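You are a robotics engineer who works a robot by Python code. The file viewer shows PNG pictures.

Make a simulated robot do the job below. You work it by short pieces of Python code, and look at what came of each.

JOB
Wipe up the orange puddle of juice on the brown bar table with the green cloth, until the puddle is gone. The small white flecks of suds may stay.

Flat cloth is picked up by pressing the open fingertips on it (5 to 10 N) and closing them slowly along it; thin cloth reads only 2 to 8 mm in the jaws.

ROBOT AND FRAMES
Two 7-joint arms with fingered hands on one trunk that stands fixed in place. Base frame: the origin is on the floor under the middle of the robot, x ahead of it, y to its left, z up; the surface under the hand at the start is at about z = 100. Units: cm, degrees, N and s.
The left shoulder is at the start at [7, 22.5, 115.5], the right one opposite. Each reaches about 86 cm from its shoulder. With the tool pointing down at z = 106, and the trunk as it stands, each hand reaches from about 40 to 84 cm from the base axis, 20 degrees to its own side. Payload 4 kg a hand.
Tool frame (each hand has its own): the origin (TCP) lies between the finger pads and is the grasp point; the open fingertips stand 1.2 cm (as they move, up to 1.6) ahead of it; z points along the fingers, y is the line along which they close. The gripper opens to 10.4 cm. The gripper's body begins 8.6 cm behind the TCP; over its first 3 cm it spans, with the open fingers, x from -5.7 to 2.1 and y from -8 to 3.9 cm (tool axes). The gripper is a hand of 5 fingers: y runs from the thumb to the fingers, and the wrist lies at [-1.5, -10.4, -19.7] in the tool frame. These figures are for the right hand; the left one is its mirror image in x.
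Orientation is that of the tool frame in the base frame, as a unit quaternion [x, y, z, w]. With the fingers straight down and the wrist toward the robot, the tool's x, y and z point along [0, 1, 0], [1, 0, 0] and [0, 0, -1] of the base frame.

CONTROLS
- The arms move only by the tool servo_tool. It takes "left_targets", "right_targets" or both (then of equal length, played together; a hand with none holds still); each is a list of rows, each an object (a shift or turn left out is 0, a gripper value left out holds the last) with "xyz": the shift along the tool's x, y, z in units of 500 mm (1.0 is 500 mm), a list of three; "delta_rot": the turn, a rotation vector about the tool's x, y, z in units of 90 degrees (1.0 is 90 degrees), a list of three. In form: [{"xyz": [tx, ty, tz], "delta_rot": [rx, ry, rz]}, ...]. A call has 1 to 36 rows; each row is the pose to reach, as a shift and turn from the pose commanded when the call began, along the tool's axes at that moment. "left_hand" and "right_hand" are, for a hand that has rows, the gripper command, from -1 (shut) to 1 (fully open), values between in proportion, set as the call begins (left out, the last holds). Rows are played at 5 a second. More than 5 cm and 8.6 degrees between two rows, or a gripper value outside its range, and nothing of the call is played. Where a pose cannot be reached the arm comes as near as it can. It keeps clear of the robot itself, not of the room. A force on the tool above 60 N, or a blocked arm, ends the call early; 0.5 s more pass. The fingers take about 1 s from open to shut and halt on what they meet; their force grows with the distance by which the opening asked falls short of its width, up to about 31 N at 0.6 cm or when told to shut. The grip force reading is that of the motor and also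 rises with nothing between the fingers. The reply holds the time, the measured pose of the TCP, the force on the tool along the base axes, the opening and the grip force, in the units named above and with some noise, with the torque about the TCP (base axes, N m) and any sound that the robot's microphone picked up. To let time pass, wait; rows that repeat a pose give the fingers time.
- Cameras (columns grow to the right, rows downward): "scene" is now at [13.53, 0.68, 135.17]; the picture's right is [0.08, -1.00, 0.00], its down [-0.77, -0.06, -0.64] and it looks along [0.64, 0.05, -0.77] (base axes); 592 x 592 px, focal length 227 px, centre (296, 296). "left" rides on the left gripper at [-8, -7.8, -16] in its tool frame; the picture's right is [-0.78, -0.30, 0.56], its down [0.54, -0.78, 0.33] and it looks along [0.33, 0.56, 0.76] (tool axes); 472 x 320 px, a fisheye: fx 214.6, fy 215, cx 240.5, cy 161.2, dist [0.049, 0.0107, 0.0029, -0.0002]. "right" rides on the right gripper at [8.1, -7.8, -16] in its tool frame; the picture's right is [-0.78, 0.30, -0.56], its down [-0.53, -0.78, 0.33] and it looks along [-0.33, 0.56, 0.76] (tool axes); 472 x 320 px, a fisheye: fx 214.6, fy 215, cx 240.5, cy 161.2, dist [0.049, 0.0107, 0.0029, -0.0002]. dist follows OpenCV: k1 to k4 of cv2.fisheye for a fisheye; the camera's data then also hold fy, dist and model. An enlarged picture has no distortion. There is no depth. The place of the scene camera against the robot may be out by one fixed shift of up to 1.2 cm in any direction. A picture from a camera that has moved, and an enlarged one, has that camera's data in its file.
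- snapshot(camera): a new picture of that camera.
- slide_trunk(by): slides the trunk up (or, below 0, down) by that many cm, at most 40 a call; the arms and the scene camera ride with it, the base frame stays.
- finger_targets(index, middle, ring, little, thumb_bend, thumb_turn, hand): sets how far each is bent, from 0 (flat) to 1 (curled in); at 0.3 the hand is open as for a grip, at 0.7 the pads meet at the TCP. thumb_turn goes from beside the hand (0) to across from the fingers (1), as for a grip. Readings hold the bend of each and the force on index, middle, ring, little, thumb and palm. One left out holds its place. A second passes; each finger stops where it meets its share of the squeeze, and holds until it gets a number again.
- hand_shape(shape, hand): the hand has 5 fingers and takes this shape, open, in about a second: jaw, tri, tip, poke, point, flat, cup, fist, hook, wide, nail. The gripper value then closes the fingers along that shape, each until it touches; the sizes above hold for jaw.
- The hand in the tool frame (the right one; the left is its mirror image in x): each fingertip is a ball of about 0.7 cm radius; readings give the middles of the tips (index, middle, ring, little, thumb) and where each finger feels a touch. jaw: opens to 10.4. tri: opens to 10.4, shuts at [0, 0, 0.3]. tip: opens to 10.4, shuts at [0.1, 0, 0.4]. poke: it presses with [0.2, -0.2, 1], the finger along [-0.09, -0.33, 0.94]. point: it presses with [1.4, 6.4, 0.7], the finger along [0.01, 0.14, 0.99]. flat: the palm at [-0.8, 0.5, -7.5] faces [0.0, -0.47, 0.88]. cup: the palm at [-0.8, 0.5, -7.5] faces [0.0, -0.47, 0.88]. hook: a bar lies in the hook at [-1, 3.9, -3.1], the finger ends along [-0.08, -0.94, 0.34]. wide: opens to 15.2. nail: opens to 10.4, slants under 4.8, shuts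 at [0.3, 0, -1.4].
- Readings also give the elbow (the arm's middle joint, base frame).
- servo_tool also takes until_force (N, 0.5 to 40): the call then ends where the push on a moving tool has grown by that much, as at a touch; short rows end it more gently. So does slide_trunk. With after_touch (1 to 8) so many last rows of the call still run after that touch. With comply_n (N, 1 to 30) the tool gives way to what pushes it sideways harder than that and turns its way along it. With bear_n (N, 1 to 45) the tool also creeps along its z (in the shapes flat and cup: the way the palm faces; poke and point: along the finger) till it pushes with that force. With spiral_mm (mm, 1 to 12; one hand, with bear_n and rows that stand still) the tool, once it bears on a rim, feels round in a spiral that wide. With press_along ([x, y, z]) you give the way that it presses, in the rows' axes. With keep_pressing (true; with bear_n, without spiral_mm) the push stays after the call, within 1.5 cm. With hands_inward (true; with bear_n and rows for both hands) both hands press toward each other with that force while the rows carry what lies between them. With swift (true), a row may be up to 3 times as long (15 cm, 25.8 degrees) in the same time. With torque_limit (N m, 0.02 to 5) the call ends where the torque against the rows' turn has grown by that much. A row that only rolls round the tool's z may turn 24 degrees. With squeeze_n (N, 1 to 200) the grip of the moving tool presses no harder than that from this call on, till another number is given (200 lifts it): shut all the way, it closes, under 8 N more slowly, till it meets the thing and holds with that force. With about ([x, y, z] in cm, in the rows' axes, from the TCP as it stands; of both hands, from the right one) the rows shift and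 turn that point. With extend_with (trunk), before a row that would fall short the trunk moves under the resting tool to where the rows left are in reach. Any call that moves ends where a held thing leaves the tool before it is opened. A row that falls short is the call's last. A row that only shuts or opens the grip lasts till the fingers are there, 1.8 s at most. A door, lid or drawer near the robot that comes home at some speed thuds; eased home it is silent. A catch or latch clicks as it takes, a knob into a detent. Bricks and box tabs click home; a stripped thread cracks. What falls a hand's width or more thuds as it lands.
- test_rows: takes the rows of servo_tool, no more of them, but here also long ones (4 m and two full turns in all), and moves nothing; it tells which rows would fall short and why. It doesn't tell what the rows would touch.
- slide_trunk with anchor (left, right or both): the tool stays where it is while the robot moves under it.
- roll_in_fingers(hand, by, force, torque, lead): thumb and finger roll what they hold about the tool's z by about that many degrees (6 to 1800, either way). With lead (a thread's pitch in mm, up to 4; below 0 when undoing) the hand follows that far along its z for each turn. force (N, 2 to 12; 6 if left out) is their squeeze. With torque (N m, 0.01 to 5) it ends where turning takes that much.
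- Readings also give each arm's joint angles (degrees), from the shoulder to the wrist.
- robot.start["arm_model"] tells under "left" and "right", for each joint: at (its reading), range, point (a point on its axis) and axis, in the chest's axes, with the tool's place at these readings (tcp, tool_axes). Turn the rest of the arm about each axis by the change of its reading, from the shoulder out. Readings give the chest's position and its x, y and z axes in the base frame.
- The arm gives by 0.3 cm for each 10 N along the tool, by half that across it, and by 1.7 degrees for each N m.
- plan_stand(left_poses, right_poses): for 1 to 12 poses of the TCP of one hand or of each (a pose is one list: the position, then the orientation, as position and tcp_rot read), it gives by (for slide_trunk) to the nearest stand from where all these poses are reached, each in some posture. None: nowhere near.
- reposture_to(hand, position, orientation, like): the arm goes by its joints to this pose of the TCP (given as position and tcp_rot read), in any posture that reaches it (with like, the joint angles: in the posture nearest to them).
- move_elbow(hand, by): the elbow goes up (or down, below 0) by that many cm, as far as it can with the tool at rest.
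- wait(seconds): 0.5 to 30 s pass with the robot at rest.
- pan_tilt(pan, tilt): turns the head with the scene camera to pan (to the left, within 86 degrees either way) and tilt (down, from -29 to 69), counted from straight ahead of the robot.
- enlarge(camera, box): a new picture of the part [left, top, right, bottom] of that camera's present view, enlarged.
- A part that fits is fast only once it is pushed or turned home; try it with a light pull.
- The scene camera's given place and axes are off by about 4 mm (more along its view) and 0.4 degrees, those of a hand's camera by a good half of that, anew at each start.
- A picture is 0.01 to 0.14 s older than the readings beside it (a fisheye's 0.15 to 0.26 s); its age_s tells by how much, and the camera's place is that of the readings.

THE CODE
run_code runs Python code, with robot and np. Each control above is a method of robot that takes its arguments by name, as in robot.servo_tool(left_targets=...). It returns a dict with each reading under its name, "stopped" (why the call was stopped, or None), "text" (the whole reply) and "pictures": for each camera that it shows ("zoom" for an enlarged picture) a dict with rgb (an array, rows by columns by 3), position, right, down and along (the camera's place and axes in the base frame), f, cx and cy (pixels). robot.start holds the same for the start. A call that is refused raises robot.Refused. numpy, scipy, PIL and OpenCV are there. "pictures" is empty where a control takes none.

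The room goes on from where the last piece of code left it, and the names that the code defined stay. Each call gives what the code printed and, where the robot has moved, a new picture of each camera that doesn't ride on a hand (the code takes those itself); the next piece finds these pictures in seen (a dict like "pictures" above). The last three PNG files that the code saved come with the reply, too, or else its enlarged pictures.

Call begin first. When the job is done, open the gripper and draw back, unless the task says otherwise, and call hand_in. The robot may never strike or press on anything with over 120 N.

Request:
begin()

```text
The code runs in /workdir/runs/start0.
clock: 0.0
left_position: [58.29, 18.28, 117.49]
left_tcp_rot: [0.707, 0.707, 0.0, 0.0]
left_contact_force: [0.4, -0.3, 0.5]
left_ft_torque: [-0.03, 0.0, 0.03]
left_finger_gap: 10.36
left_grip_force: 0.0
left_shape: jaw
left_bend: [0.3, 0.3, 0.3, 0.3, 0.3, 0.97]
left_finger forces: [0.0, 0.0, 0.0, 0.0, 0.0, 0.0]
left_fingertips: [[-0.56, 5.81, 0.36], [1.11, 5.95, 0.41], [2.76, 6.0, 0.03], [4.28, 5.69, -1.96], [0.02, -5.88, 0.22]]
left_joint angles: [83.8, 28.0, -37.9, 94.7, 50.8, -115.2, 39.8]
left_elbow: [36.73, 36.88, 113.55]
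right_position: [47.8, -22.13, 124.93]
right_tcp_rot: [0.707, 0.707, 0.0, 0.0]
right_contact_force: [0.2, -0.5, 0.4]
right_ft_torque: [-0.03, -0.03, -0.03]
right_finger_gap: 10.36
right_grip_force: 0.0
right_shape: jaw
right_bend: [0.3, 0.3, 0.3, 0.3, 0.3, 0.97]
right_finger forces: [0.0, 0.1, 0.1, 0.1, 0.1, 0.0]
right_fingertips: [[0.63, 5.77, 0.27], [-1.12, 5.91, 0.39], [-2.72, 5.92, 0.0], [-4.23, 5.68, -1.94], [0.02, -5.85, 0.23]]
right_joint angles: [105.4, 45.3, -51.7, 105.2, 80.3, -115.2, 52.6]
right_elbow: [30.27, -44.84, 123.53]
trunk travel left (down, up): [-65.0, 29.0]
chest position: [-0.14, 0.09, 115.46]
chest axes: [[1.0, -0.0002, -0.0002], [0.0002, 1.0, 0.0], [0.0002, 0.0, 1.0]]
head pan, tilt: [4.6, 50.2]
at 0 s; pictures: scene
```

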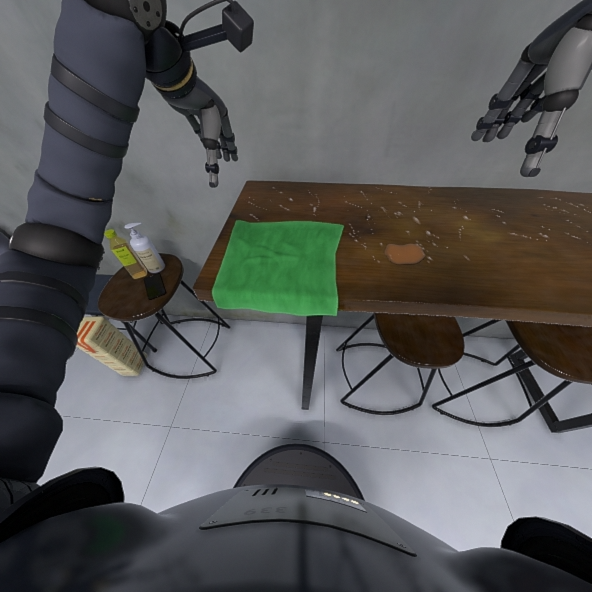

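```python
print(robot.start.keys())
print(robot.start['arm_model'])
import numpy as np
from PIL import Image
p=robot.start['pictures']['scene']
print({k:v for k,v in p.items() if k!='rgb'})
r=robot.enlarge(camera='scene',box=[180,150,460,350])
Image.fromarray(r['pictures']['zoom']['rgb']).save('z.png')
print({k:v for k,v in r['pictures']['zoom'].items() if k!='rgb'})
for c in ['left','right']:
    r=robot.snapshot(camera=c)
    Image.fromarray(r['pictures'][c]['rgb']).save(c+'.png')
    print({k:v for k,v in r['pictures'][c].items() if k!='rgb'})
```

```text
dict_keys(['stopped', 'text', 'clock', 'left_position', 'left_tcp_rot', 'left_contact_force', 'left_ft_torque', 'left_finger_gap', 'left_grip_force', 'left_shape', 'left_bend', 'left_finger forces', 'left_fingertips', 'left_joint angles', 'left_elbow', 'right_position', 'right_tcp_rot', 'right_contact_force', 'right_ft_torque', 'right_finger_gap', 'right_grip_force', 'right_shape', 'right_bend', 'right_finger forces', 'right_fingertips', 'right_joint angles', 'right_elbow', 'trunk travel left (down, up)', 'chest position', 'chest axes', 'head pan, tilt', 'pictures', 'arm_model'])
{'left': {'at': [83.76, 28.0, -37.91, 94.69, 50.81, -115.17, 39.77], 'range': [[-66.0, 170.0], [-23.0, 147.0], [-147.0, 147.0], [2.0, 144.0], [-164.0, 164.0], [-115.0, 115.0], [-172.0, 172.0]], 'point': [[6.98, 15.5, 0.01], [6.98, 22.5, 0.01], [15.67, 27.15, -0.94], [36.69, 36.91, -1.65], [41.47, 32.01, 5.81], [47.78, 19.81, 21.8], [51.09, 19.81, 17.4]], 'axis': [[0.0, -1.0, 0.0], [0.1084, 0.0, 0.9941], [-0.8777, -0.4695, 0.0957], [0.3016, -0.6966, -0.6509], [-0.2993, 0.579, -0.7584], [-0.511, -0.7685, -0.3851], [-0.602, 0.0002, 0.7985]], 'slides': [False, False, False, False, False, False, False], 'tcp': [58.22, 18.3, 2.07], 'tool_axes': [[0.0002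, 1.0, -0.0001], [1.0, -0.0002, 0.0002], [0.0002, -0.0001, -1.0]]}, 'right': {'at': [105.42, 45.33, -51.74, 105.21, 80.31, -115.17, 52.61], 'range': [[-66.0, 170.0], [-23.0, 147.0], [-147.0, 147.0], [2.0, 144.0], [-164.0, 164.0], [-115.0, 115.0], [-172.0, 172.0]], 'point': [[6.98, -15.5, 0.01], [6.98, -22.5, 0.01], [13.68, -29.54, 1.86], [30.09, -44.86, 7.67], [33.4, -38.81, 15.07], [37.25, -23.65, 29.2], [40.56, -23.65, 24.81]], 'axis': [[0.0, -1.0, 0.0], [0.2661, 0.0, -0.964], [0.6776, -0.7112, 0.1871], [-0.6334, -0.4352, 0.6398], [0.1827, 0.7193, 0.6702], [0.6345, -0.607, 0.4785], [0.602, -0.0001, -0.7985]], 'slides': [False, False, False, False, False, False, False], 'tcp': [47.7, -22.15, 9.48], 'tool_axes': [[-0.0002, 1.0, -0.0002], [1.0, 0.0002, 0.0003], [0.0003, -0.0002, -1.0]]}}
{'position': array([ 13.53,   0.68, 135.17]), 'right': array([ 0.0806, -0.9967,  0.    ]), 'down': array([-0.7654, -0.0619, -0.6406]), 'along': array([ 0.6385,  0.0517, -0.7679]), 'f': 226.9, 'cx': 296.0, 'cy': 296.0, 'age_s': 0.037}
{'position': array([ 13.53,   0.68, 135.17]), 'right': array([ 0.0806, -0.9967,  0.    ]), 'down': array([-0.7654, -0.0619, -0.6406]), 'along': array([ 0.6385,  0.0517, -0.7679]), 'f': 479.6, 'cx': 245.3, 'cy': 393.3, 'age_s': 0.037}
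{'position': array([ 50.48,  10.29, 133.26]), 'right': array([-0.2981, -0.7755, -0.5565]), 'down': array([-0.7766,  0.536 , -0.331 ]), 'along': array([ 0.5551,  0.3335, -0.7621]), 'f': 214.6, 'cx': 240.5, 'cy': 161.2, 'fy': 215.0, 'dist': array([ 0.049 ,  0.0107,  0.0029, -0.0002]), 'model': 'fisheye', 'age_s': 0.223}
{'position': array([ 40.14, -14.09, 140.83]), 'right': array([ 0.2966, -0.7756,  0.5573]), 'down': array([-0.7769, -0.5352, -0.3315]), 'along': array([ 0.5554, -0.3346, -0.7613]), 'f': 214.6, 'cx': 240.5, 'cy': 161.2, 'fy': 215.0, 'dist': array([ 0.049 ,  0.0107,  0.0029, -0.0002]), 'model': 'fisheye', 'age_s': 0.242}
at 0 s; pictures: z.png, left.png, right.png
```

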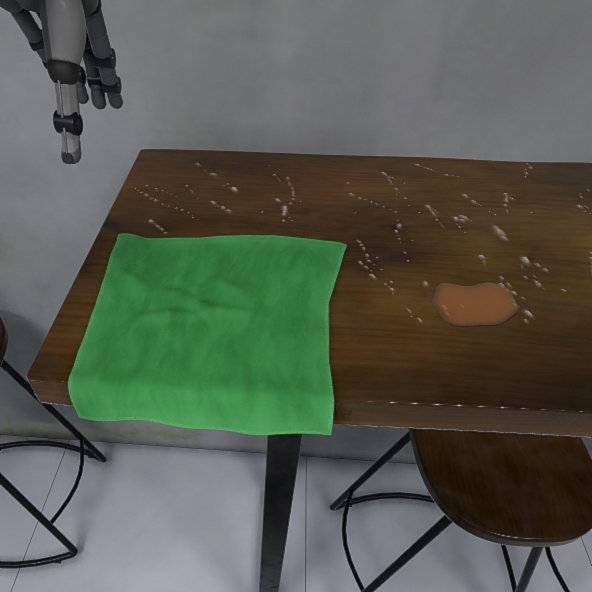

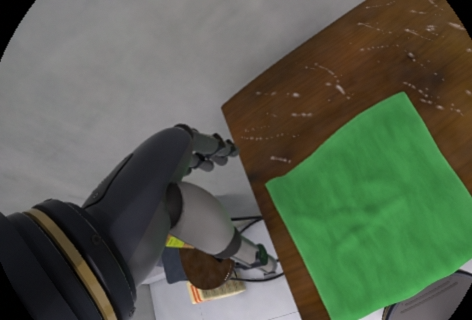

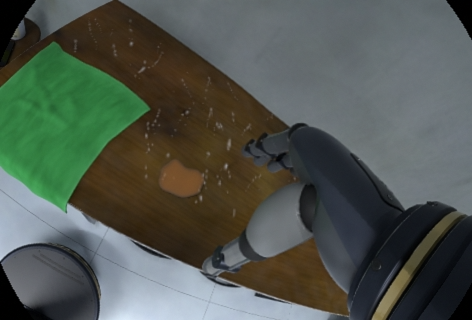

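```python
import cv2
from scipy.spatial.transform import Rotation as R
def ray(p,u,v):
    if p.get('model')=='fisheye':
        K=np.array([[p['f'],0,p['cx']],[0,p['fy'],p['cy']],[0,0,1]])
        x,y=cv2.fisheye.undistortPoints(np.array([[[u,v]]],float),K,np.array(p['dist']))[0,0]
    else:
        x=(u-p['cx'])/p['f'];y=(v-p['cy'])/p['f']
    d=x*np.array(p['right'])+y*np.array(p['down'])+np.array(p['along'])
    return np.array(p['position']),d/np.linalg.norm(d)
def onz(p,u,v,z):
    o,d=ray(p,u,v);return o+d*(z-o[2])/d[2]
def tri(*rs):
    A=np.zeros((3,3));b=np.zeros(3)
    for o,d in rs:
        M=np.eye(3)-np.outer(d,d);A+=M;b+=M@o
    X=np.linalg.solve(A,b)
    return X,[np.linalg.norm(np.cross(X-o,d)) for o,d in rs]
def proj(p,X):
    d=np.array(X)-p['position']
    c=np.array([d@p['right'],d@p['down'],d@p['along']])
    if p.get('model')=='fisheye':
        K=np.array([[p['f'],0,p['cx']],[0,p['fy'],p['cy']],[0,0,1]])
        return cv2.fisheye.distortPoints(np.array([[[c[0]/c[2],c[1]/c[2]]]]),K,np.array(p['dist']))[0,0]
    return np.array([p['cx']+p['f']*c[0]/c[2],p['cy']+p['f']*c[1]/c[2]])
Z0=robot.enlarge(camera='scene',box=[180,150,460,350])['pictures']['zoom']
L0=robot.snapshot(camera='left')['pictures']['left']
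R0=robot.snapshot(camera='right')['pictures']['right']
print('cloth far right',tri(ray(Z0,347,243),ray(L0,404,92),ray(R0,150,108)))
print('cloth far left',tri(ray(Z0,118,234),ray(L0,266,183),ray(R0,54,42)))
print('table far left',tri(ray(Z0,141,150),ray(L0,221,106),ray(R0,115,0)))
print('puddle',tri(ray(Z0,476,304),ray(R0,181,179)))
for n,uv in dict(cfr=(347,243),cfl=(118,234),cnl=(70,380),cnr=(333,398),tfl=(141,150),tnl=(28,377),tfr=(590,163),tnr=(590,411),pl=(434,300),pr=(518,304),pt=(476,283),pb=(476,326)).items():
    print(n,onz(Z0,*uv,100).round(1))
```

```text
cloth far right (array([ 67.02354424,  -7.31587329, 101.02903932]), [np.float64(0.4544592478915809), np.float64(0.4716961009776495), np.float64(0.0892408998887153)])
cloth far left (array([ 67.0423478 ,  21.31329866, 100.95440549]), [np.float64(0.1251272303788534), np.float64(0.08497812466383661), np.float64(0.1441092358588861)])
table far left (array([ 91.60512857,  23.93768506, 100.70268581]), [np.float64(0.18970121478404348), np.float64(0.19404265224944078), np.float64(0.22080974815312712)])
puddle (array([ 57.07746203, -21.0884466 , 100.85288389]), [np.float64(0.3049936017137787), np.float64(0.30499360171378065)])
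cfr [ 69.1  -8.  100. ]
cfl [ 68.7  22.  100. ]
cnl [ 43.1  20.3 100. ]
cnr [ 42.9  -5.3 100. ]
tfl [ 93.7  24.5 100. ]
tnl [ 43.1  24.5 100. ]
tfr [ 94.8 -47.8 100. ]
tnr [ 43.2 -29.  100. ]
pl [ 58.3 -17.3 100. ]
pr [ 58.4 -26.6 100. ]
pt [ 61.9 -22.8 100. ]
pb [ 54.2 -21.1 100. ]
at 0 s; pictures: 005_zoom.png
```

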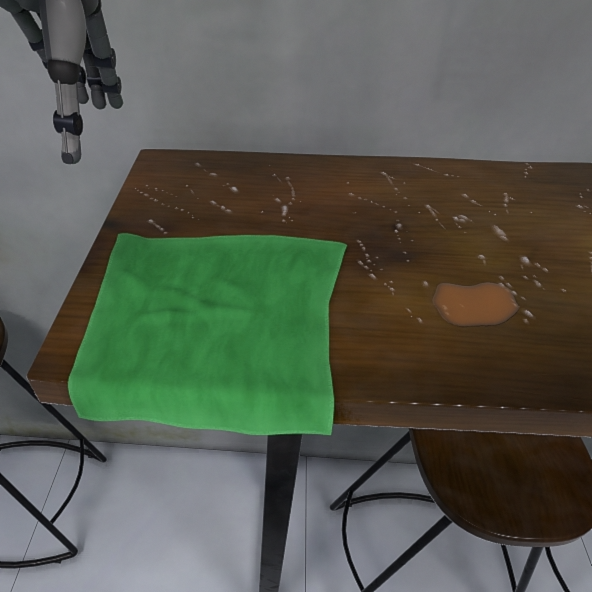

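```python
S={'r':robot.start}
def upd(r):
    if 'right_position' in r: S['r']=r
    return r
def pose(h):
    r=S['r'];return np.array(r[h+'_position'],float),R.from_quat(r[h+'_tcp_rot'])
DOWN=R.from_quat([0.70710678,0.70710678,0,0])
def mkrows(h,pts,step=2.5,astep=6,rots=None):
    p0,r0=pose(h);rows=[];pp,rp=p0,r0
    for i,p in enumerate(pts):
        p=np.array(p,float);rr=rots[i] if rots is not None else rp
        dv=(rp.inv()*rr).as_rotvec()
        n=max(1,int(np.ceil(np.linalg.norm(p-pp)/step)),int(np.ceil(np.degrees(np.linalg.norm(dv))/astep)))
        for k in range(1,n+1):
            q=pp+(p-pp)*k/n;rk=rp*R.from_rotvec(dv*k/n)
            rows.append({'xyz':(r0.inv().apply(q-p0)/50).tolist(),'delta_rot':((r0.inv()*rk).as_rotvec()/(np.pi/2)).tolist()})
        pp,rp=p,rr
    return rows
def show(r,h):
    print('t',r['clock'],'stop',r['stopped'],'| pos',r[h+'_position'],'rot',r[h+'_tcp_rot'],'F',r[h+'_contact_force'],'gap',r[h+'_finger_gap'],'grip',r[h+'_grip_force'],'ff',r[h+'_finger forces'],'J',r[h+'_joint angles'],'elb',r[h+'_elbow'])
def move(h,p,rot=None,step=2.5,astep=6,grip=None,**kw):
    rows=mkrows(h,[p],step,astep,None if rot is None else [rot])
    a={h+'_targets':rows}
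    if grip is not None:a[h+'_hand']=grip
    r=upd(robot.servo_tool(**a,**kw));show(r,h);return r
def test(h,pts,rots=None):
    print(robot.test_rows(**{h+'_targets':mkrows(h,pts,10,20,rots)})['text'])
def snap(c,name=None,scale=2):
    p=robot.snapshot(camera=c)['pictures'][c]
    im=Image.fromarray(p['rgb']);im=im.resize((im.width*scale,im.height*scale),Image.LANCZOS);im.save((name or c)+'.png');return p
def zoom(c,box,name='z'):
    p=robot.enlarge(camera=c,box=box)['pictures']['zoom'];Image.fromarray(p['rgb']).save(name+'.png');return p
test('left',[[52,42,120]])
test('right',[[55,-10,115],[55,7,110],[55,7,101.5],[55,7,124],[57,-21,124],[57,-21,101.5],[50,-30,101.5],[65,-30,101.5]])
print(robot.plan_stand(right_poses=[list(p)+[0.707,0.707,0,0] for p in [[55,7,101.5],[55,7,126],[57,-21,126],[50,-30,101.5],[65,-30,101.5]]])['text'])
```

```text
every row is in reach
left fingertips at the last pose, as now bent (base frame): [[57.8, 41.4, 119.8], [57.9, 43.1, 119.7], [58.0, 44.8, 120.1], [57.7, 46.3, 122.0], [46.1, 42.0, 119.9]]
every row is in reach
right fingertips at the last pose, as now bent (base frame): [[70.7, -29.4, 101.2], [70.8, -31.1, 101.1], [70.8, -32.8, 101.5], [70.6, -34.3, 103.4], [59.0, -30.0, 101.3]]
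by: 10.0
at 0 s; pictures: scene
```

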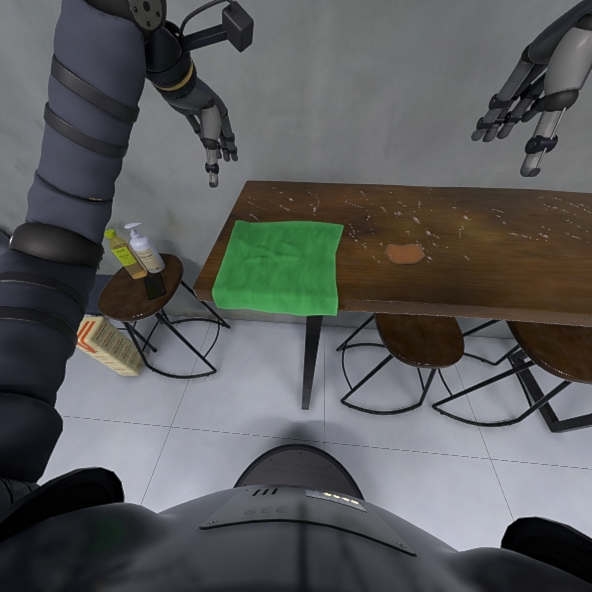

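```python
r=upd(robot.slide_trunk(by=10));show(r,'left');show(r,'right')
rl=R.from_euler('z',-30,degrees=True)*DOWN
test('left',[[56,40,122]],[rl])
move('left',[56,40,122],rl,step=3)
move('right',[55,7,112],DOWN,step=3)
Lp=snap('left');Rp=snap('right')
```

```text
t 1.8 stop None | pos [58.22, 18.26, 127.49] rot [0.707, 0.707, 0.0, 0.0] F [0.0, -0.3, 0.1] gap 10.36 grip 0.0 ff [0.1, 0.0, 0.0, 0.0, 0.0, 0.1] J [83.9, 27.9, -37.9, 94.5, 50.8, -115.3, 39.7] elb [37.23, 36.67, 123.78]
t 1.8 stop None | pos [47.84, -22.21, 134.8] rot [0.707, 0.707, -0.001, 0.0] F [-0.9, 0.5, 0.5] gap 10.36 grip 0.0 ff [0.0, 0.0, 0.1, 0.0, 0.1, 0.1] J [105.5, 45.2, -51.7, 104.9, 80.3, -115.3, 52.5] elb [30.17, -44.76, 132.78]
every row is in reach
left fingertips at the last pose, as now bent (base frame): [[60.8, 36.6, 121.8], [61.7, 38.0, 121.7], [62.6, 39.5, 122.1], [63.1, 40.9, 124.0], [50.9, 43.0, 121.9]]
t 3.9 stop None | pos [56.12, 39.82, 122.1] rot [0.867, 0.498, 0.001, 0.002] F [0.1, 0.6, 0.9] gap 10.36 grip 0.1 ff [0.0, 0.1, 0.0, 0.1, 0.1, 0.0] J [74.7, 60.2, -34.2, 84.2, 84.4, -94.4, -11.8] elb [24.2, 50.5, 121.89]
t 7.0 stop None | pos [54.87, 7.23, 111.99] rot [0.707, 0.707, 0.0, 0.0] F [0.7, -0.8, 0.3] gap 10.39 grip 0.1 ff [0.1, 0.0, 0.0, 0.0, 0.0, 0.0] J [97.9, 7.6, -87.3, 91.9, 61.1, -89.6, 83.8] elb [39.92, -24.61, 129.24]
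at 7 s; pictures: scene, left.png, right.png
```

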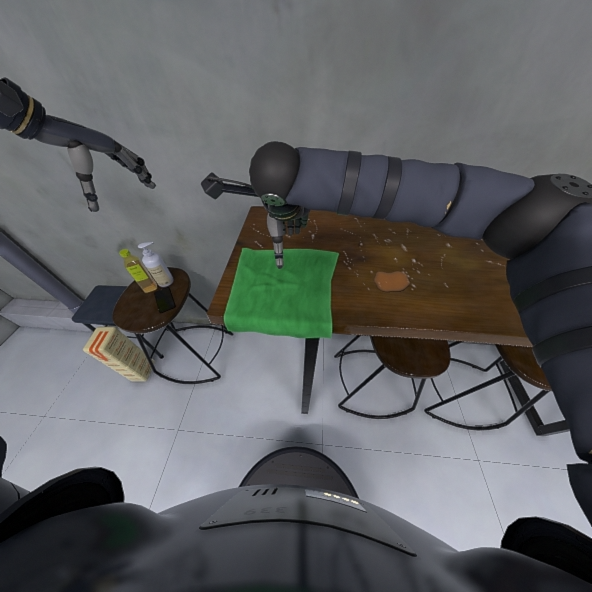

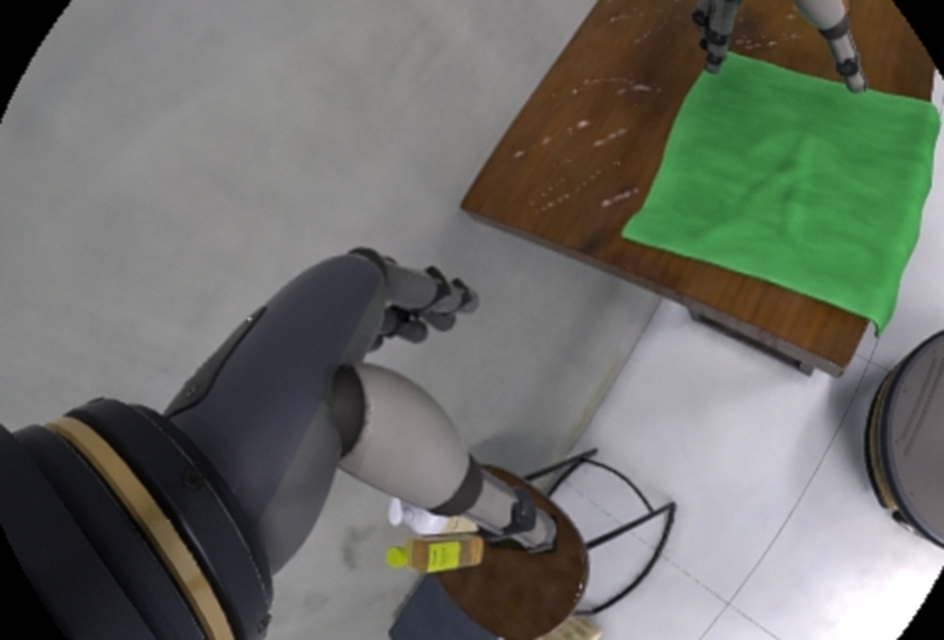

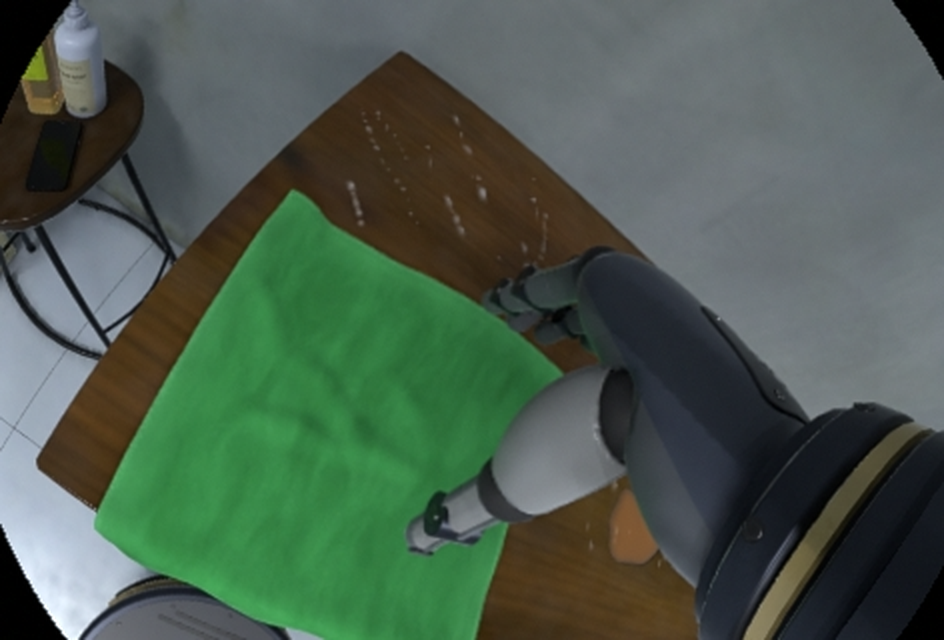

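```python
move('right',[54.5,7.5,105],DOWN,step=2)
r=move('right',[54.5,7.5,100.5],DOWN,step=0.3,until_force=4)
print(r['text'])
Lp=snap('left');Rp=snap('right')
```

```text
t 8.4 stop None | pos [54.5, 7.47, 105.29] rot [0.707, 0.707, 0.0, 0.0] F [0.3, 0.1, 0.1] gap 10.39 grip 0.1 ff [0.1, 0.0, 0.0, 0.1, 0.0, 0.1] J [92.8, 7.6, -92.7, 93.6, 55.6, -85.6, 88.2] elb [40.06, -25.11, 125.98]
t 11.9 stop stopped in row 15 (right hand): the force on the tool changed by as much as was asked; the commanded pose now lies on the row's line, as far along as the tool got | pos [54.53, 7.32, 101.26] rot [0.708, 0.706, 0.001, 0.001] F [-0.3, -0.2, 0.6] gap 10.38 grip 0.1 ff [0.0, 0.0, 0.1, 0.0, 0.0, 0.1] J [89.2, 7.3, -95.8, 93.2, 51.5, -82.9, 90.4] elb [39.89, -25.12, 124.11]
clock: 11.9
left_position: [56.09, 39.82, 122.11]
left_tcp_rot: [0.867, 0.498, 0.0, 0.001]
left_contact_force: [-0.3, 0.1, 0.0]
left_ft_torque: [0.01, 0.0, 0.01]
left_finger_gap: 10.36
left_grip_force: 0.1
left_shape: jaw
left_bend: [0.3, 0.3, 0.3, 0.3, 0.3, 0.97]
left_finger forces: [0.0, 0.0, 0.0, 0.0, 0.1, 0.1]
left_fingertips: [[-0.56, 5.81, 0.36], [1.11, 5.95, 0.41], [2.76, 6.0, 0.03], [4.28, 5.69, -1.96], [0.02, -5.88, 0.22]]
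left_joint angles: [75.0, 60.1, -34.3, 84.1, 84.3, -94.7, -11.7]
left_elbow: [24.33, 50.35, 121.75]
right_position: [54.53, 7.32, 101.26]
right_tcp_rot: [0.708, 0.706, 0.001, 0.001]
right_contact_force: [-0.3, -0.2, 0.6]
right_ft_torque: [-0.03, -0.06, -0.02]
right_finger_gap: 10.38
right_grip_force: 0.1
right_shape: jaw
right_bend: [0.3, 0.3, 0.3, 0.3, 0.3, 0.97]
right_finger forces: [0.0, 0.0, 0.1, 0.0, 0.0, 0.1]
right_fingertips: [[0.63, 5.77, 0.27], [-1.12, 5.91, 0.39], [-2.72, 5.92, 0.0], [-4.23, 5.68, -1.94], [0.02, -5.85, 0.23]]
right_joint angles: [89.2, 7.3, -95.8, 93.2, 51.5, -82.9, 90.4]
right_elbow: [39.89, -25.12, 124.11]
right joints allow a turn about the tool's z of: [80.0, -150.0]
trunk travel left (down, up): [-74.2, 19.8]
chest position: [-0.02, 0.05, 124.68]
chest axes: [[1.0, 0.0, 0.0001], [0.0, 1.0, -0.0001], [-0.0001, 0.0001, 1.0]]
head pan, tilt: [4.6, 50.2]
stopped in row 15 (right hand): the force on the tool changed by as much as was asked; the commanded pose now lies on the row's line, as far along as the tool got
at 12 s; pictures: scene, left.png, right.png
```

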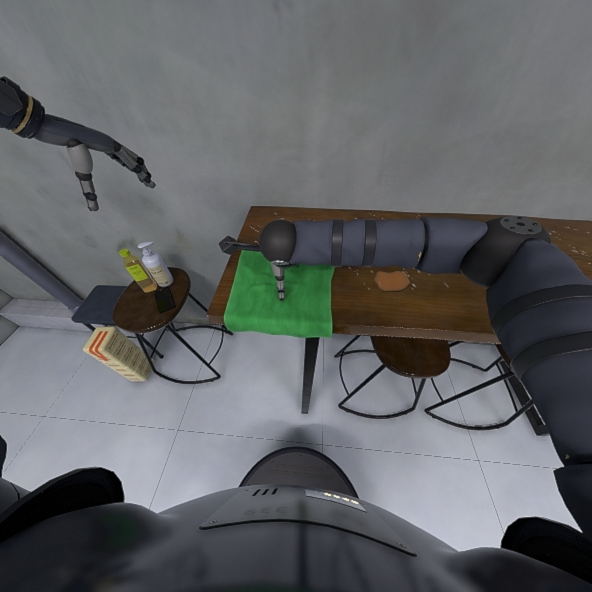

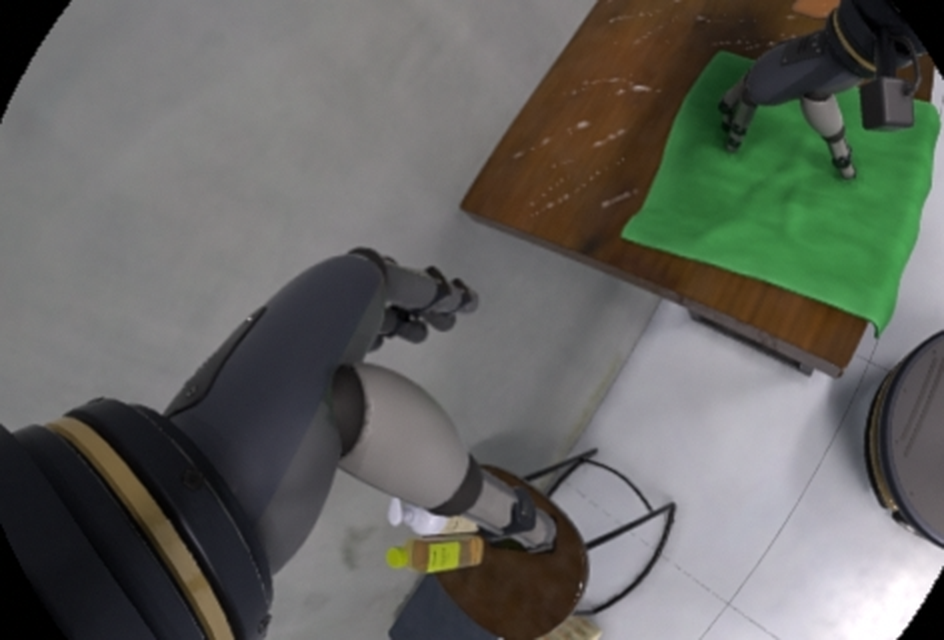

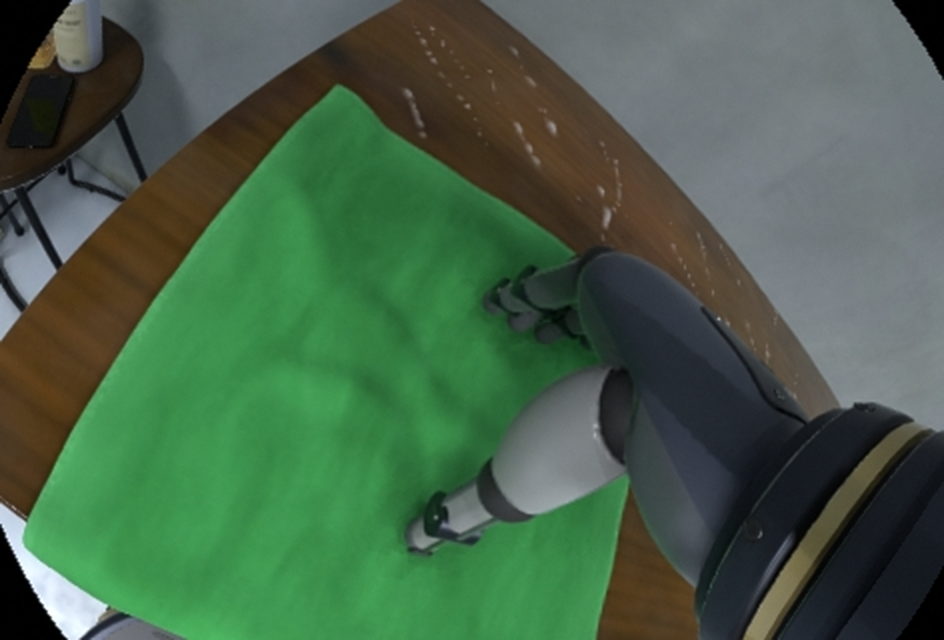

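```python
still=lambda n:[{'xyz':[0,0,0],'delta_rot':[0,0,0]}]*n
r=upd(robot.servo_tool(right_targets=still(6),bear_n=7));show(r,'right')
for g in [0.7,0.4,0.1,-0.2,-0.5,-0.75,-1]:
    r=upd(robot.servo_tool(right_targets=still(4),right_hand=g,bear_n=7));show(r,'right')
print(r['right_fingertips'])
Lp=snap('left');Rp=snap('right')
```

```text
t 13.4 stop None | pos [54.69, 7.34, 101.25] rot [0.707, 0.707, 0.004, 0.006] F [-0.9, -0.8, 7.7] gap 10.37 grip 0.0 ff [0.0, 0.0, 0.1, 0.0, 0.0, 0.0] J [89.1, 7.3, -96.0, 93.4, 50.7, -83.0, 90.8] elb [39.81, -25.09, 124.05]
t 14.7 stop None | pos [54.89, 7.44, 101.29] rot [0.708, 0.706, 0.004, 0.002] F [2.0, -0.5, 8.9] gap 4.51 grip 5.1 ff [0.0, 0.0, 0.0, 0.0, 0.0, 0.0] J [89.1, 7.4, -95.8, 93.0, 51.1, -82.7, 90.3] elb [39.91, -25.06, 124.18]
t 16.6 stop None | pos [54.94, 7.32, 101.14] rot [0.708, 0.706, 0.003, 0.002] F [1.3, 0.7, 5.6] gap 4.09 grip 2.9 ff [0.1, 0.0, 0.0, 0.0, 0.1, 0.0] J [89.1, 7.4, -95.8, 93.1, 51.2, -82.8, 90.2] elb [39.91, -25.06, 124.18]
t 18.6 stop None | pos [54.92, 7.3, 101.15] rot [0.708, 0.706, 0.004, 0.003] F [2.1, 0.9, 5.4] gap 3.73 grip 3.0 ff [0.0, 0.0, 0.0, 0.1, 0.0, 0.0] J [89.1, 7.4, -95.8, 93.1, 51.0, -82.8, 90.3] elb [39.91, -25.06, 124.18]
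t 20.5 stop None | pos [54.89, 7.28, 101.1] rot [0.707, 0.707, 0.001, 0.001] F [2.0, 0.3, 5.9] gap 3.38 grip 5.8 ff [0.0, 0.0, 0.0, 0.0, 0.0, 0.0] J [89.0, 7.5, -95.7, 93.1, 51.3, -82.8, 90.1] elb [39.8, -24.68, 123.99]
t 21.8 stop None | pos [54.9, 7.32, 101.09] rot [0.707, 0.707, 0.003, 0.002] F [2.3, -0.1, 10.1] gap 1.52 grip 1.6 ff [0.1, 0.0, 0.1, 0.1, 0.1, 0.0] J [88.9, 7.4, -95.7, 93.1, 50.9, -82.8, 90.3] elb [39.8, -24.68, 123.99]
t 23.3 stop None | pos [54.65, 7.35, 101.21] rot [0.707, 0.707, 0.002, 0.002] F [1.1, -0.3, 8.4] gap 0.95 grip 1.0 ff [0.1, 0.1, 0.0, 0.0, 0.0, 0.0] J [88.9, 7.4, -95.6, 93.1, 51.1, -82.8, 90.2] elb [39.8, -24.68, 123.99]
t 24.8 stop None | pos [54.6, 7.32, 101.2] rot [0.707, 0.707, 0.002, 0.002] F [0.5, -1.4, 7.1] gap 0.38 grip 31.2 ff [0.0, 0.1, 0.1, 0.0, 0.0, 0.1] J [88.9, 7.5, -95.6, 93.2, 51.1, -82.9, 90.2] elb [39.8, -24.68, 123.99]
[[0.49, 0.92, 0.39], [-1.15, 0.68, 0.25], [-2.78, 0.42, 0.01], [-4.1, 0.66, -1.15], [0.1, -0.65, 0.15]]
at 25 s; pictures: scene, left.png, right.png
```

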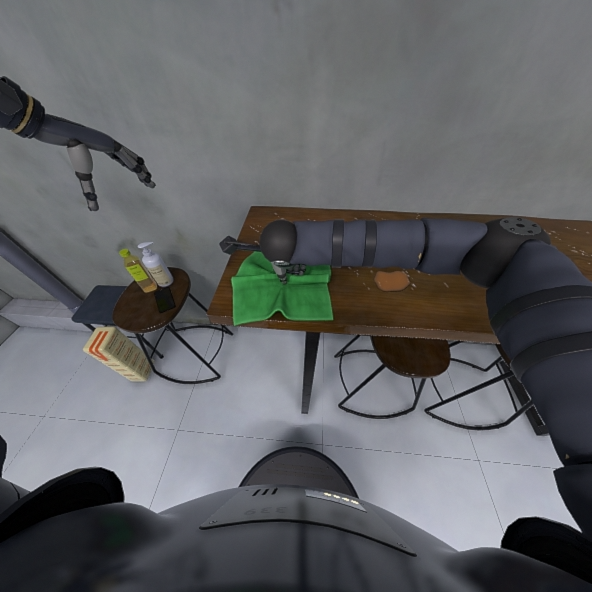

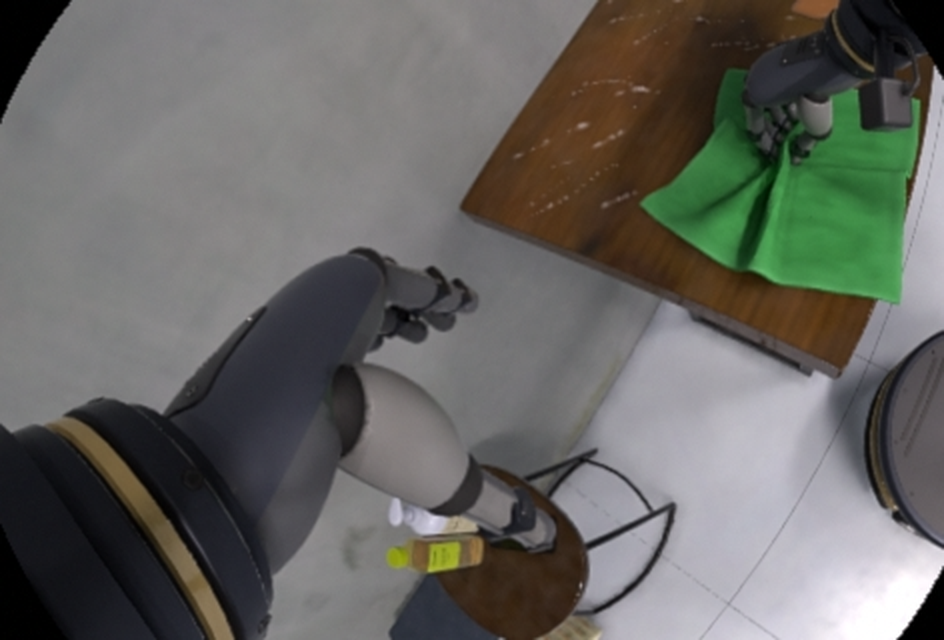

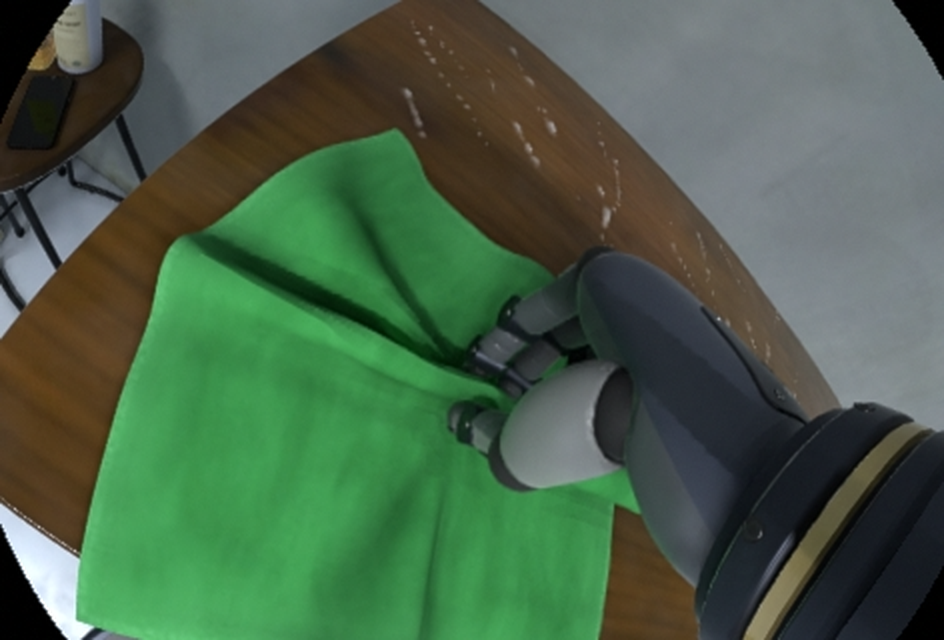

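```python
r=move('right',[55,7.3,107],DOWN,step=0.8)
Lp=snap('left');Rp=snap('right')
```

```text
t 26.9 stop None | pos [55.2, 7.28, 106.66] rot [0.707, 0.707, -0.004, -0.002] F [-0.4, 0.0, -0.2] gap 0.02 grip 31.0 ff [0.2, 0.1, 0.1, 0.0, 0.0, 0.0] J [93.0, 7.6, -90.6, 92.2, 56.5, -86.6, 85.8] elb [39.94, -24.71, 126.6]
at 27 s; pictures: scene, left.png, right.png
```

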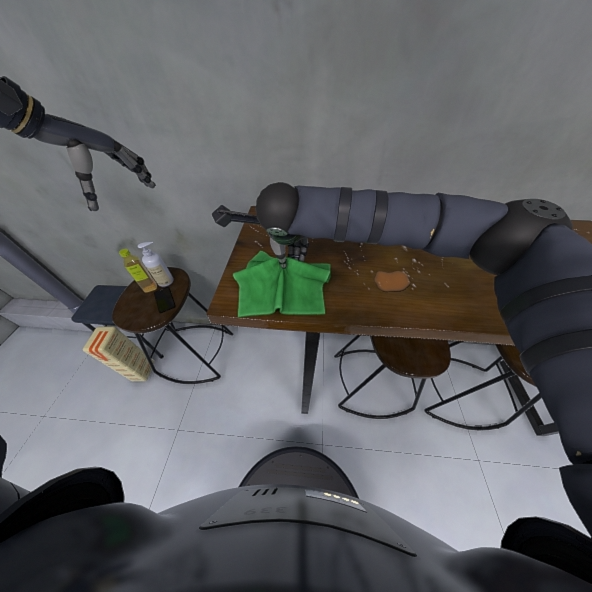

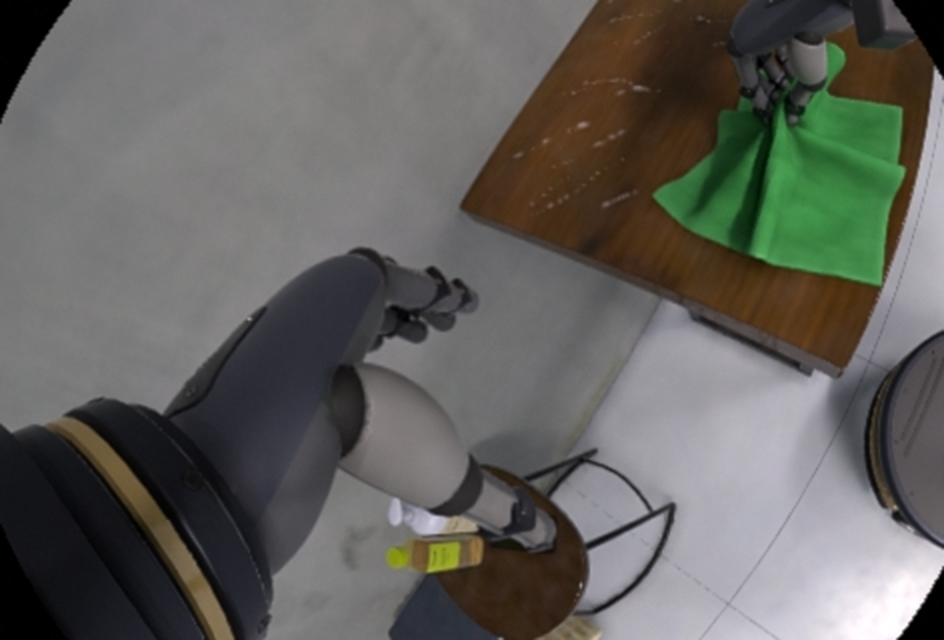

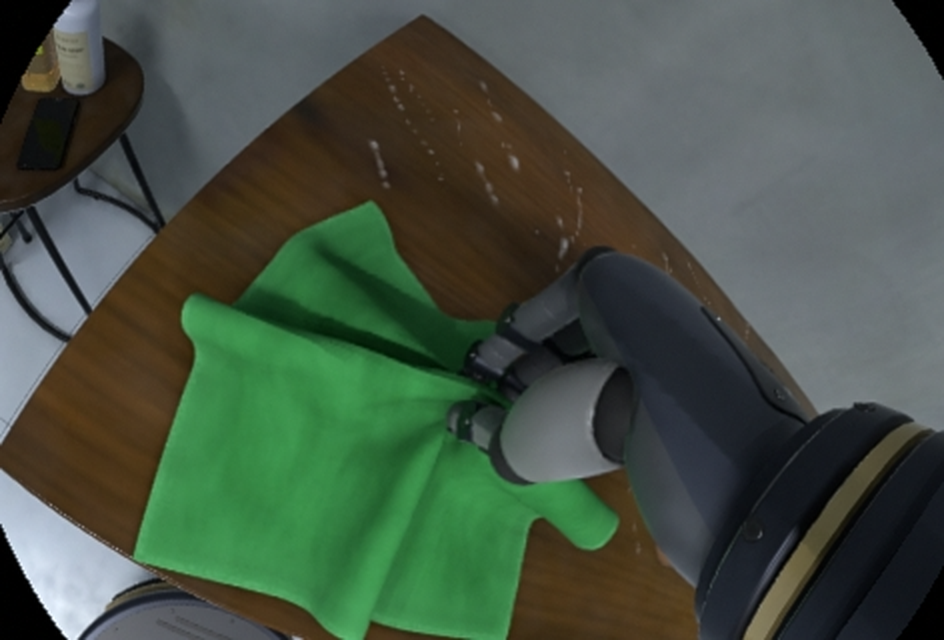

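```python
r=move('right',[57,6,119],DOWN,step=1.2)
Rp=snap('right','right0')
r=move('right',[58,-21,119],DOWN,step=1.5)
Rp=snap('right')
Zp=zoom('scene',[280,180,480,380])
```

```text
t 29.8 stop None | pos [56.86, 5.86, 118.92] rot [0.707, 0.707, 0.0, 0.001] F [0.2, -0.1, 0.2] gap 0.02 grip 30.5 ff [0.0, 0.0, 0.1, 0.0, 0.0, 0.0] J [104.0, 8.1, -82.8, 85.6, 66.9, -91.7, 75.6] elb [38.78, -25.26, 132.65]
t 34.2 stop None | pos [58.21, -20.94, 118.83] rot [0.707, 0.707, 0.0, 0.001] F [0.0, 0.9, -0.2] gap 0.02 grip 31.5 ff [0.1, 0.0, 0.1, 0.1, 0.1, 0.1] J [101.5, 48.7, -79.7, 102.7, 71.7, -84.7, 53.3] elb [29.69, -46.05, 129.5]
at 35 s; pictures: scene, right0.png, right.png, z.png
```

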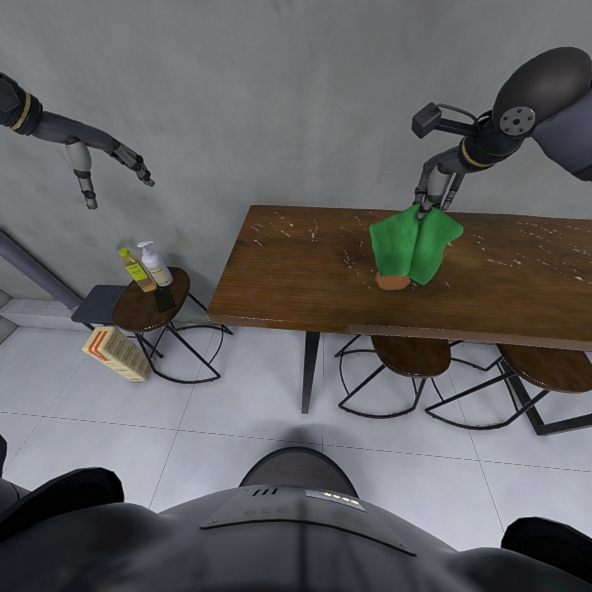

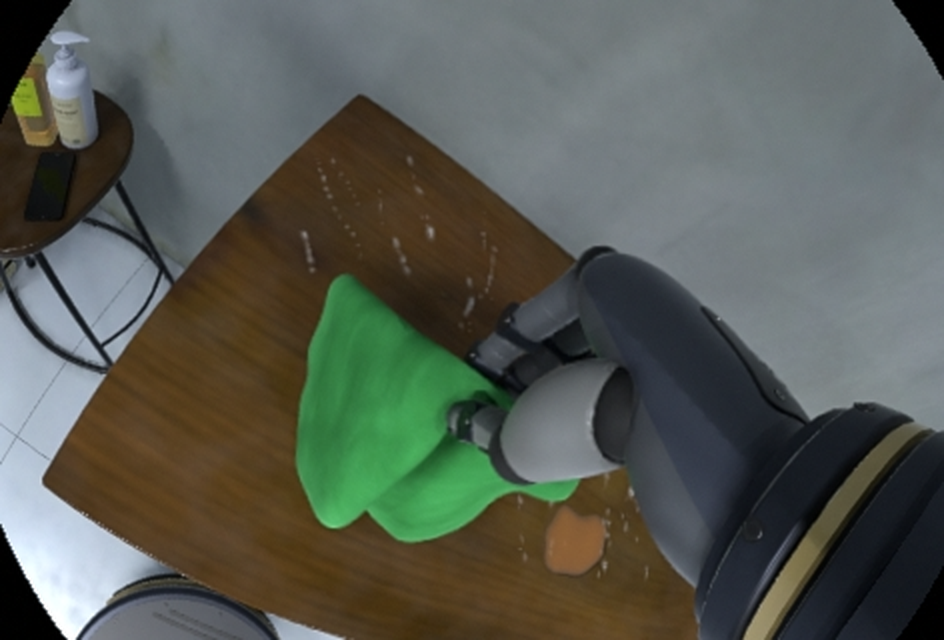

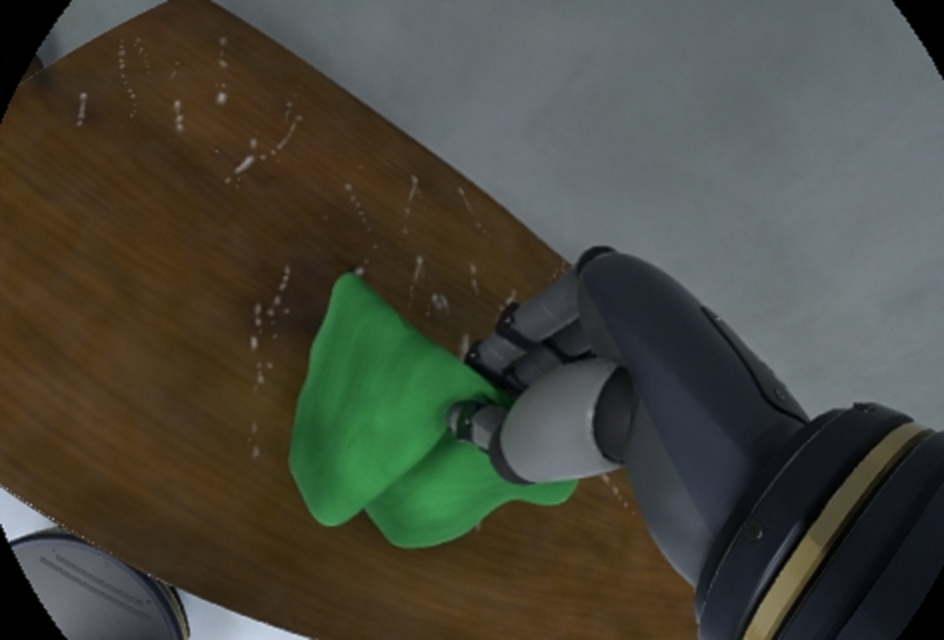

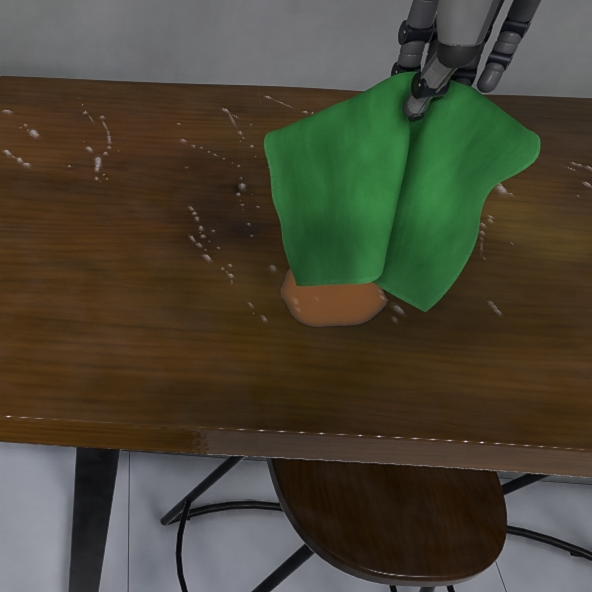

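```python
r=move('right',[58,-21,105],DOWN,step=1.0)
r=move('right',[58,-21,100.8],DOWN,step=0.3,until_force=4)
Rp=snap('right')
Zp=zoom('scene',[280,180,480,380])
```

```text
t 40.4 stop None | pos [57.83, -20.79, 104.96] rot [0.707, 0.707, 0.003, -0.002] F [0.3, 0.2, -0.3] gap 0.02 grip 31.0 ff [0.0, 0.0, 0.1, 0.1, 0.0, 0.0] J [86.4, 52.1, -85.5, 109.2, 56.8, -72.5, 61.5] elb [28.8, -47.23, 123.43]
t 43.4 stop stopped in row 12 (right hand): the force on the tool changed by as much as was asked; the commanded pose now lies on the row's line, as far along as the tool got | pos [57.94, -20.89, 102.3] rot [0.707, 0.707, 0.0, 0.001] F [-0.2, 0.3, 2.8] gap 0.02 grip 31.1 ff [0.0, 0.0, 0.0, 0.1, 0.0, 0.0] J [84.5, 51.9, -87.8, 108.8, 53.5, -69.9, 62.9] elb [28.7, -47.04, 122.47]
at 43 s; pictures: scene, right.png, z.png
```

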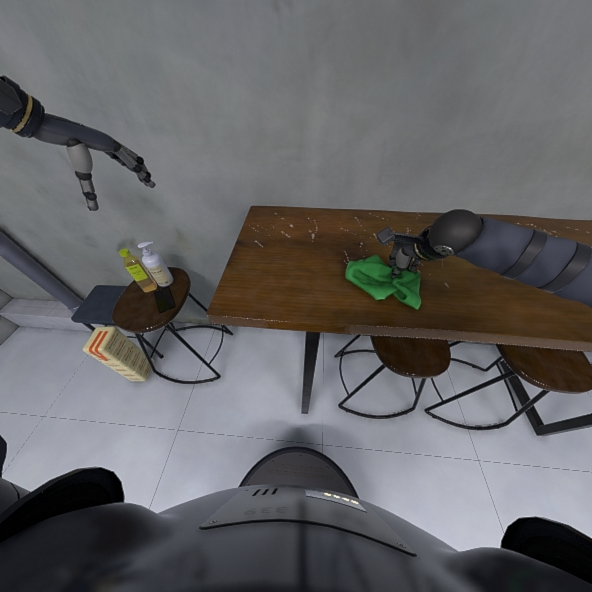

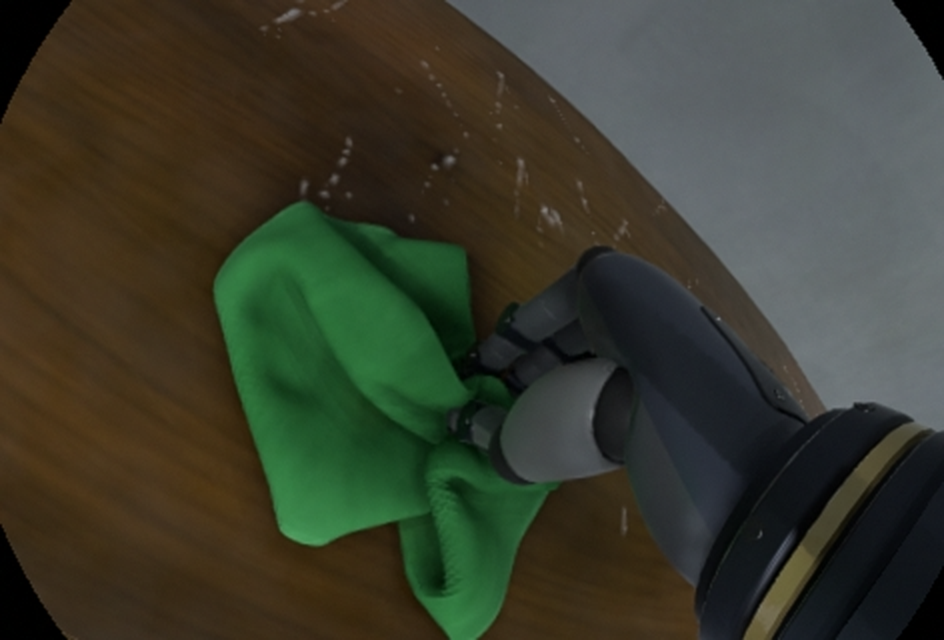

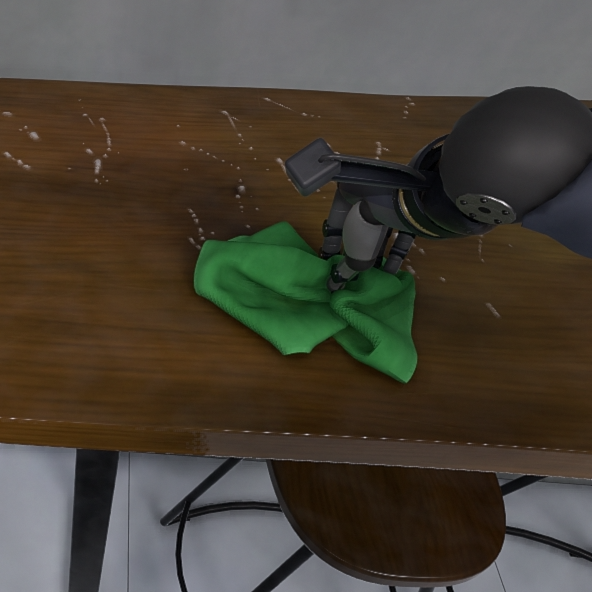

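```python
def wipe(xy,n=6,step=1.5):
    p0,_=pose('right')
    pts=[[x,y,p0[2]] for x,y in xy]
    rows=mkrows('right',pts,step)
    assert len(rows)<=36,len(rows)
    r=upd(robot.servo_tool(right_targets=rows,bear_n=n));show(r,'right');return r
r=upd(robot.servo_tool(right_targets=still(5),bear_n=6));show(r,'right')
c=np.array([58,-20.5])
th=np.linspace(0,4*np.pi,35)[1:]
rad=np.linspace(0.6,4.5,34)
r=wipe([c+q*np.array([np.cos(t),np.sin(t)]) for t,q in zip(th,rad)],step=3)
Rp=snap('right')
Zp=zoom('scene',[280,180,480,380])
```

```text
t 44.7 stop None | pos [57.88, -20.93, 102.15] rot [0.707, 0.707, 0.001, 0.002] F [1.1, -0.2, 5.8] gap 0.02 grip 31.5 ff [0.0, 0.0, 0.0, 0.0, 0.0, 0.0] J [84.2, 51.9, -87.9, 108.8, 53.1, -69.7, 63.1] elb [28.72, -47.31, 122.56]
t 51.9 stop None | pos [62.51, -20.57, 101.9] rot [0.707, 0.707, 0.001, 0.002] F [-0.2, -2.4, 5.0] gap 0.02 grip 30.5 ff [0.0, 0.0, 0.1, 0.0, 0.0, 0.1] J [81.1, 46.0, -83.2, 97.5, 53.6, -68.8, 56.6] elb [30.94, -44.87, 120.99]
at 52 s; pictures: scene, right.png, z.png
```

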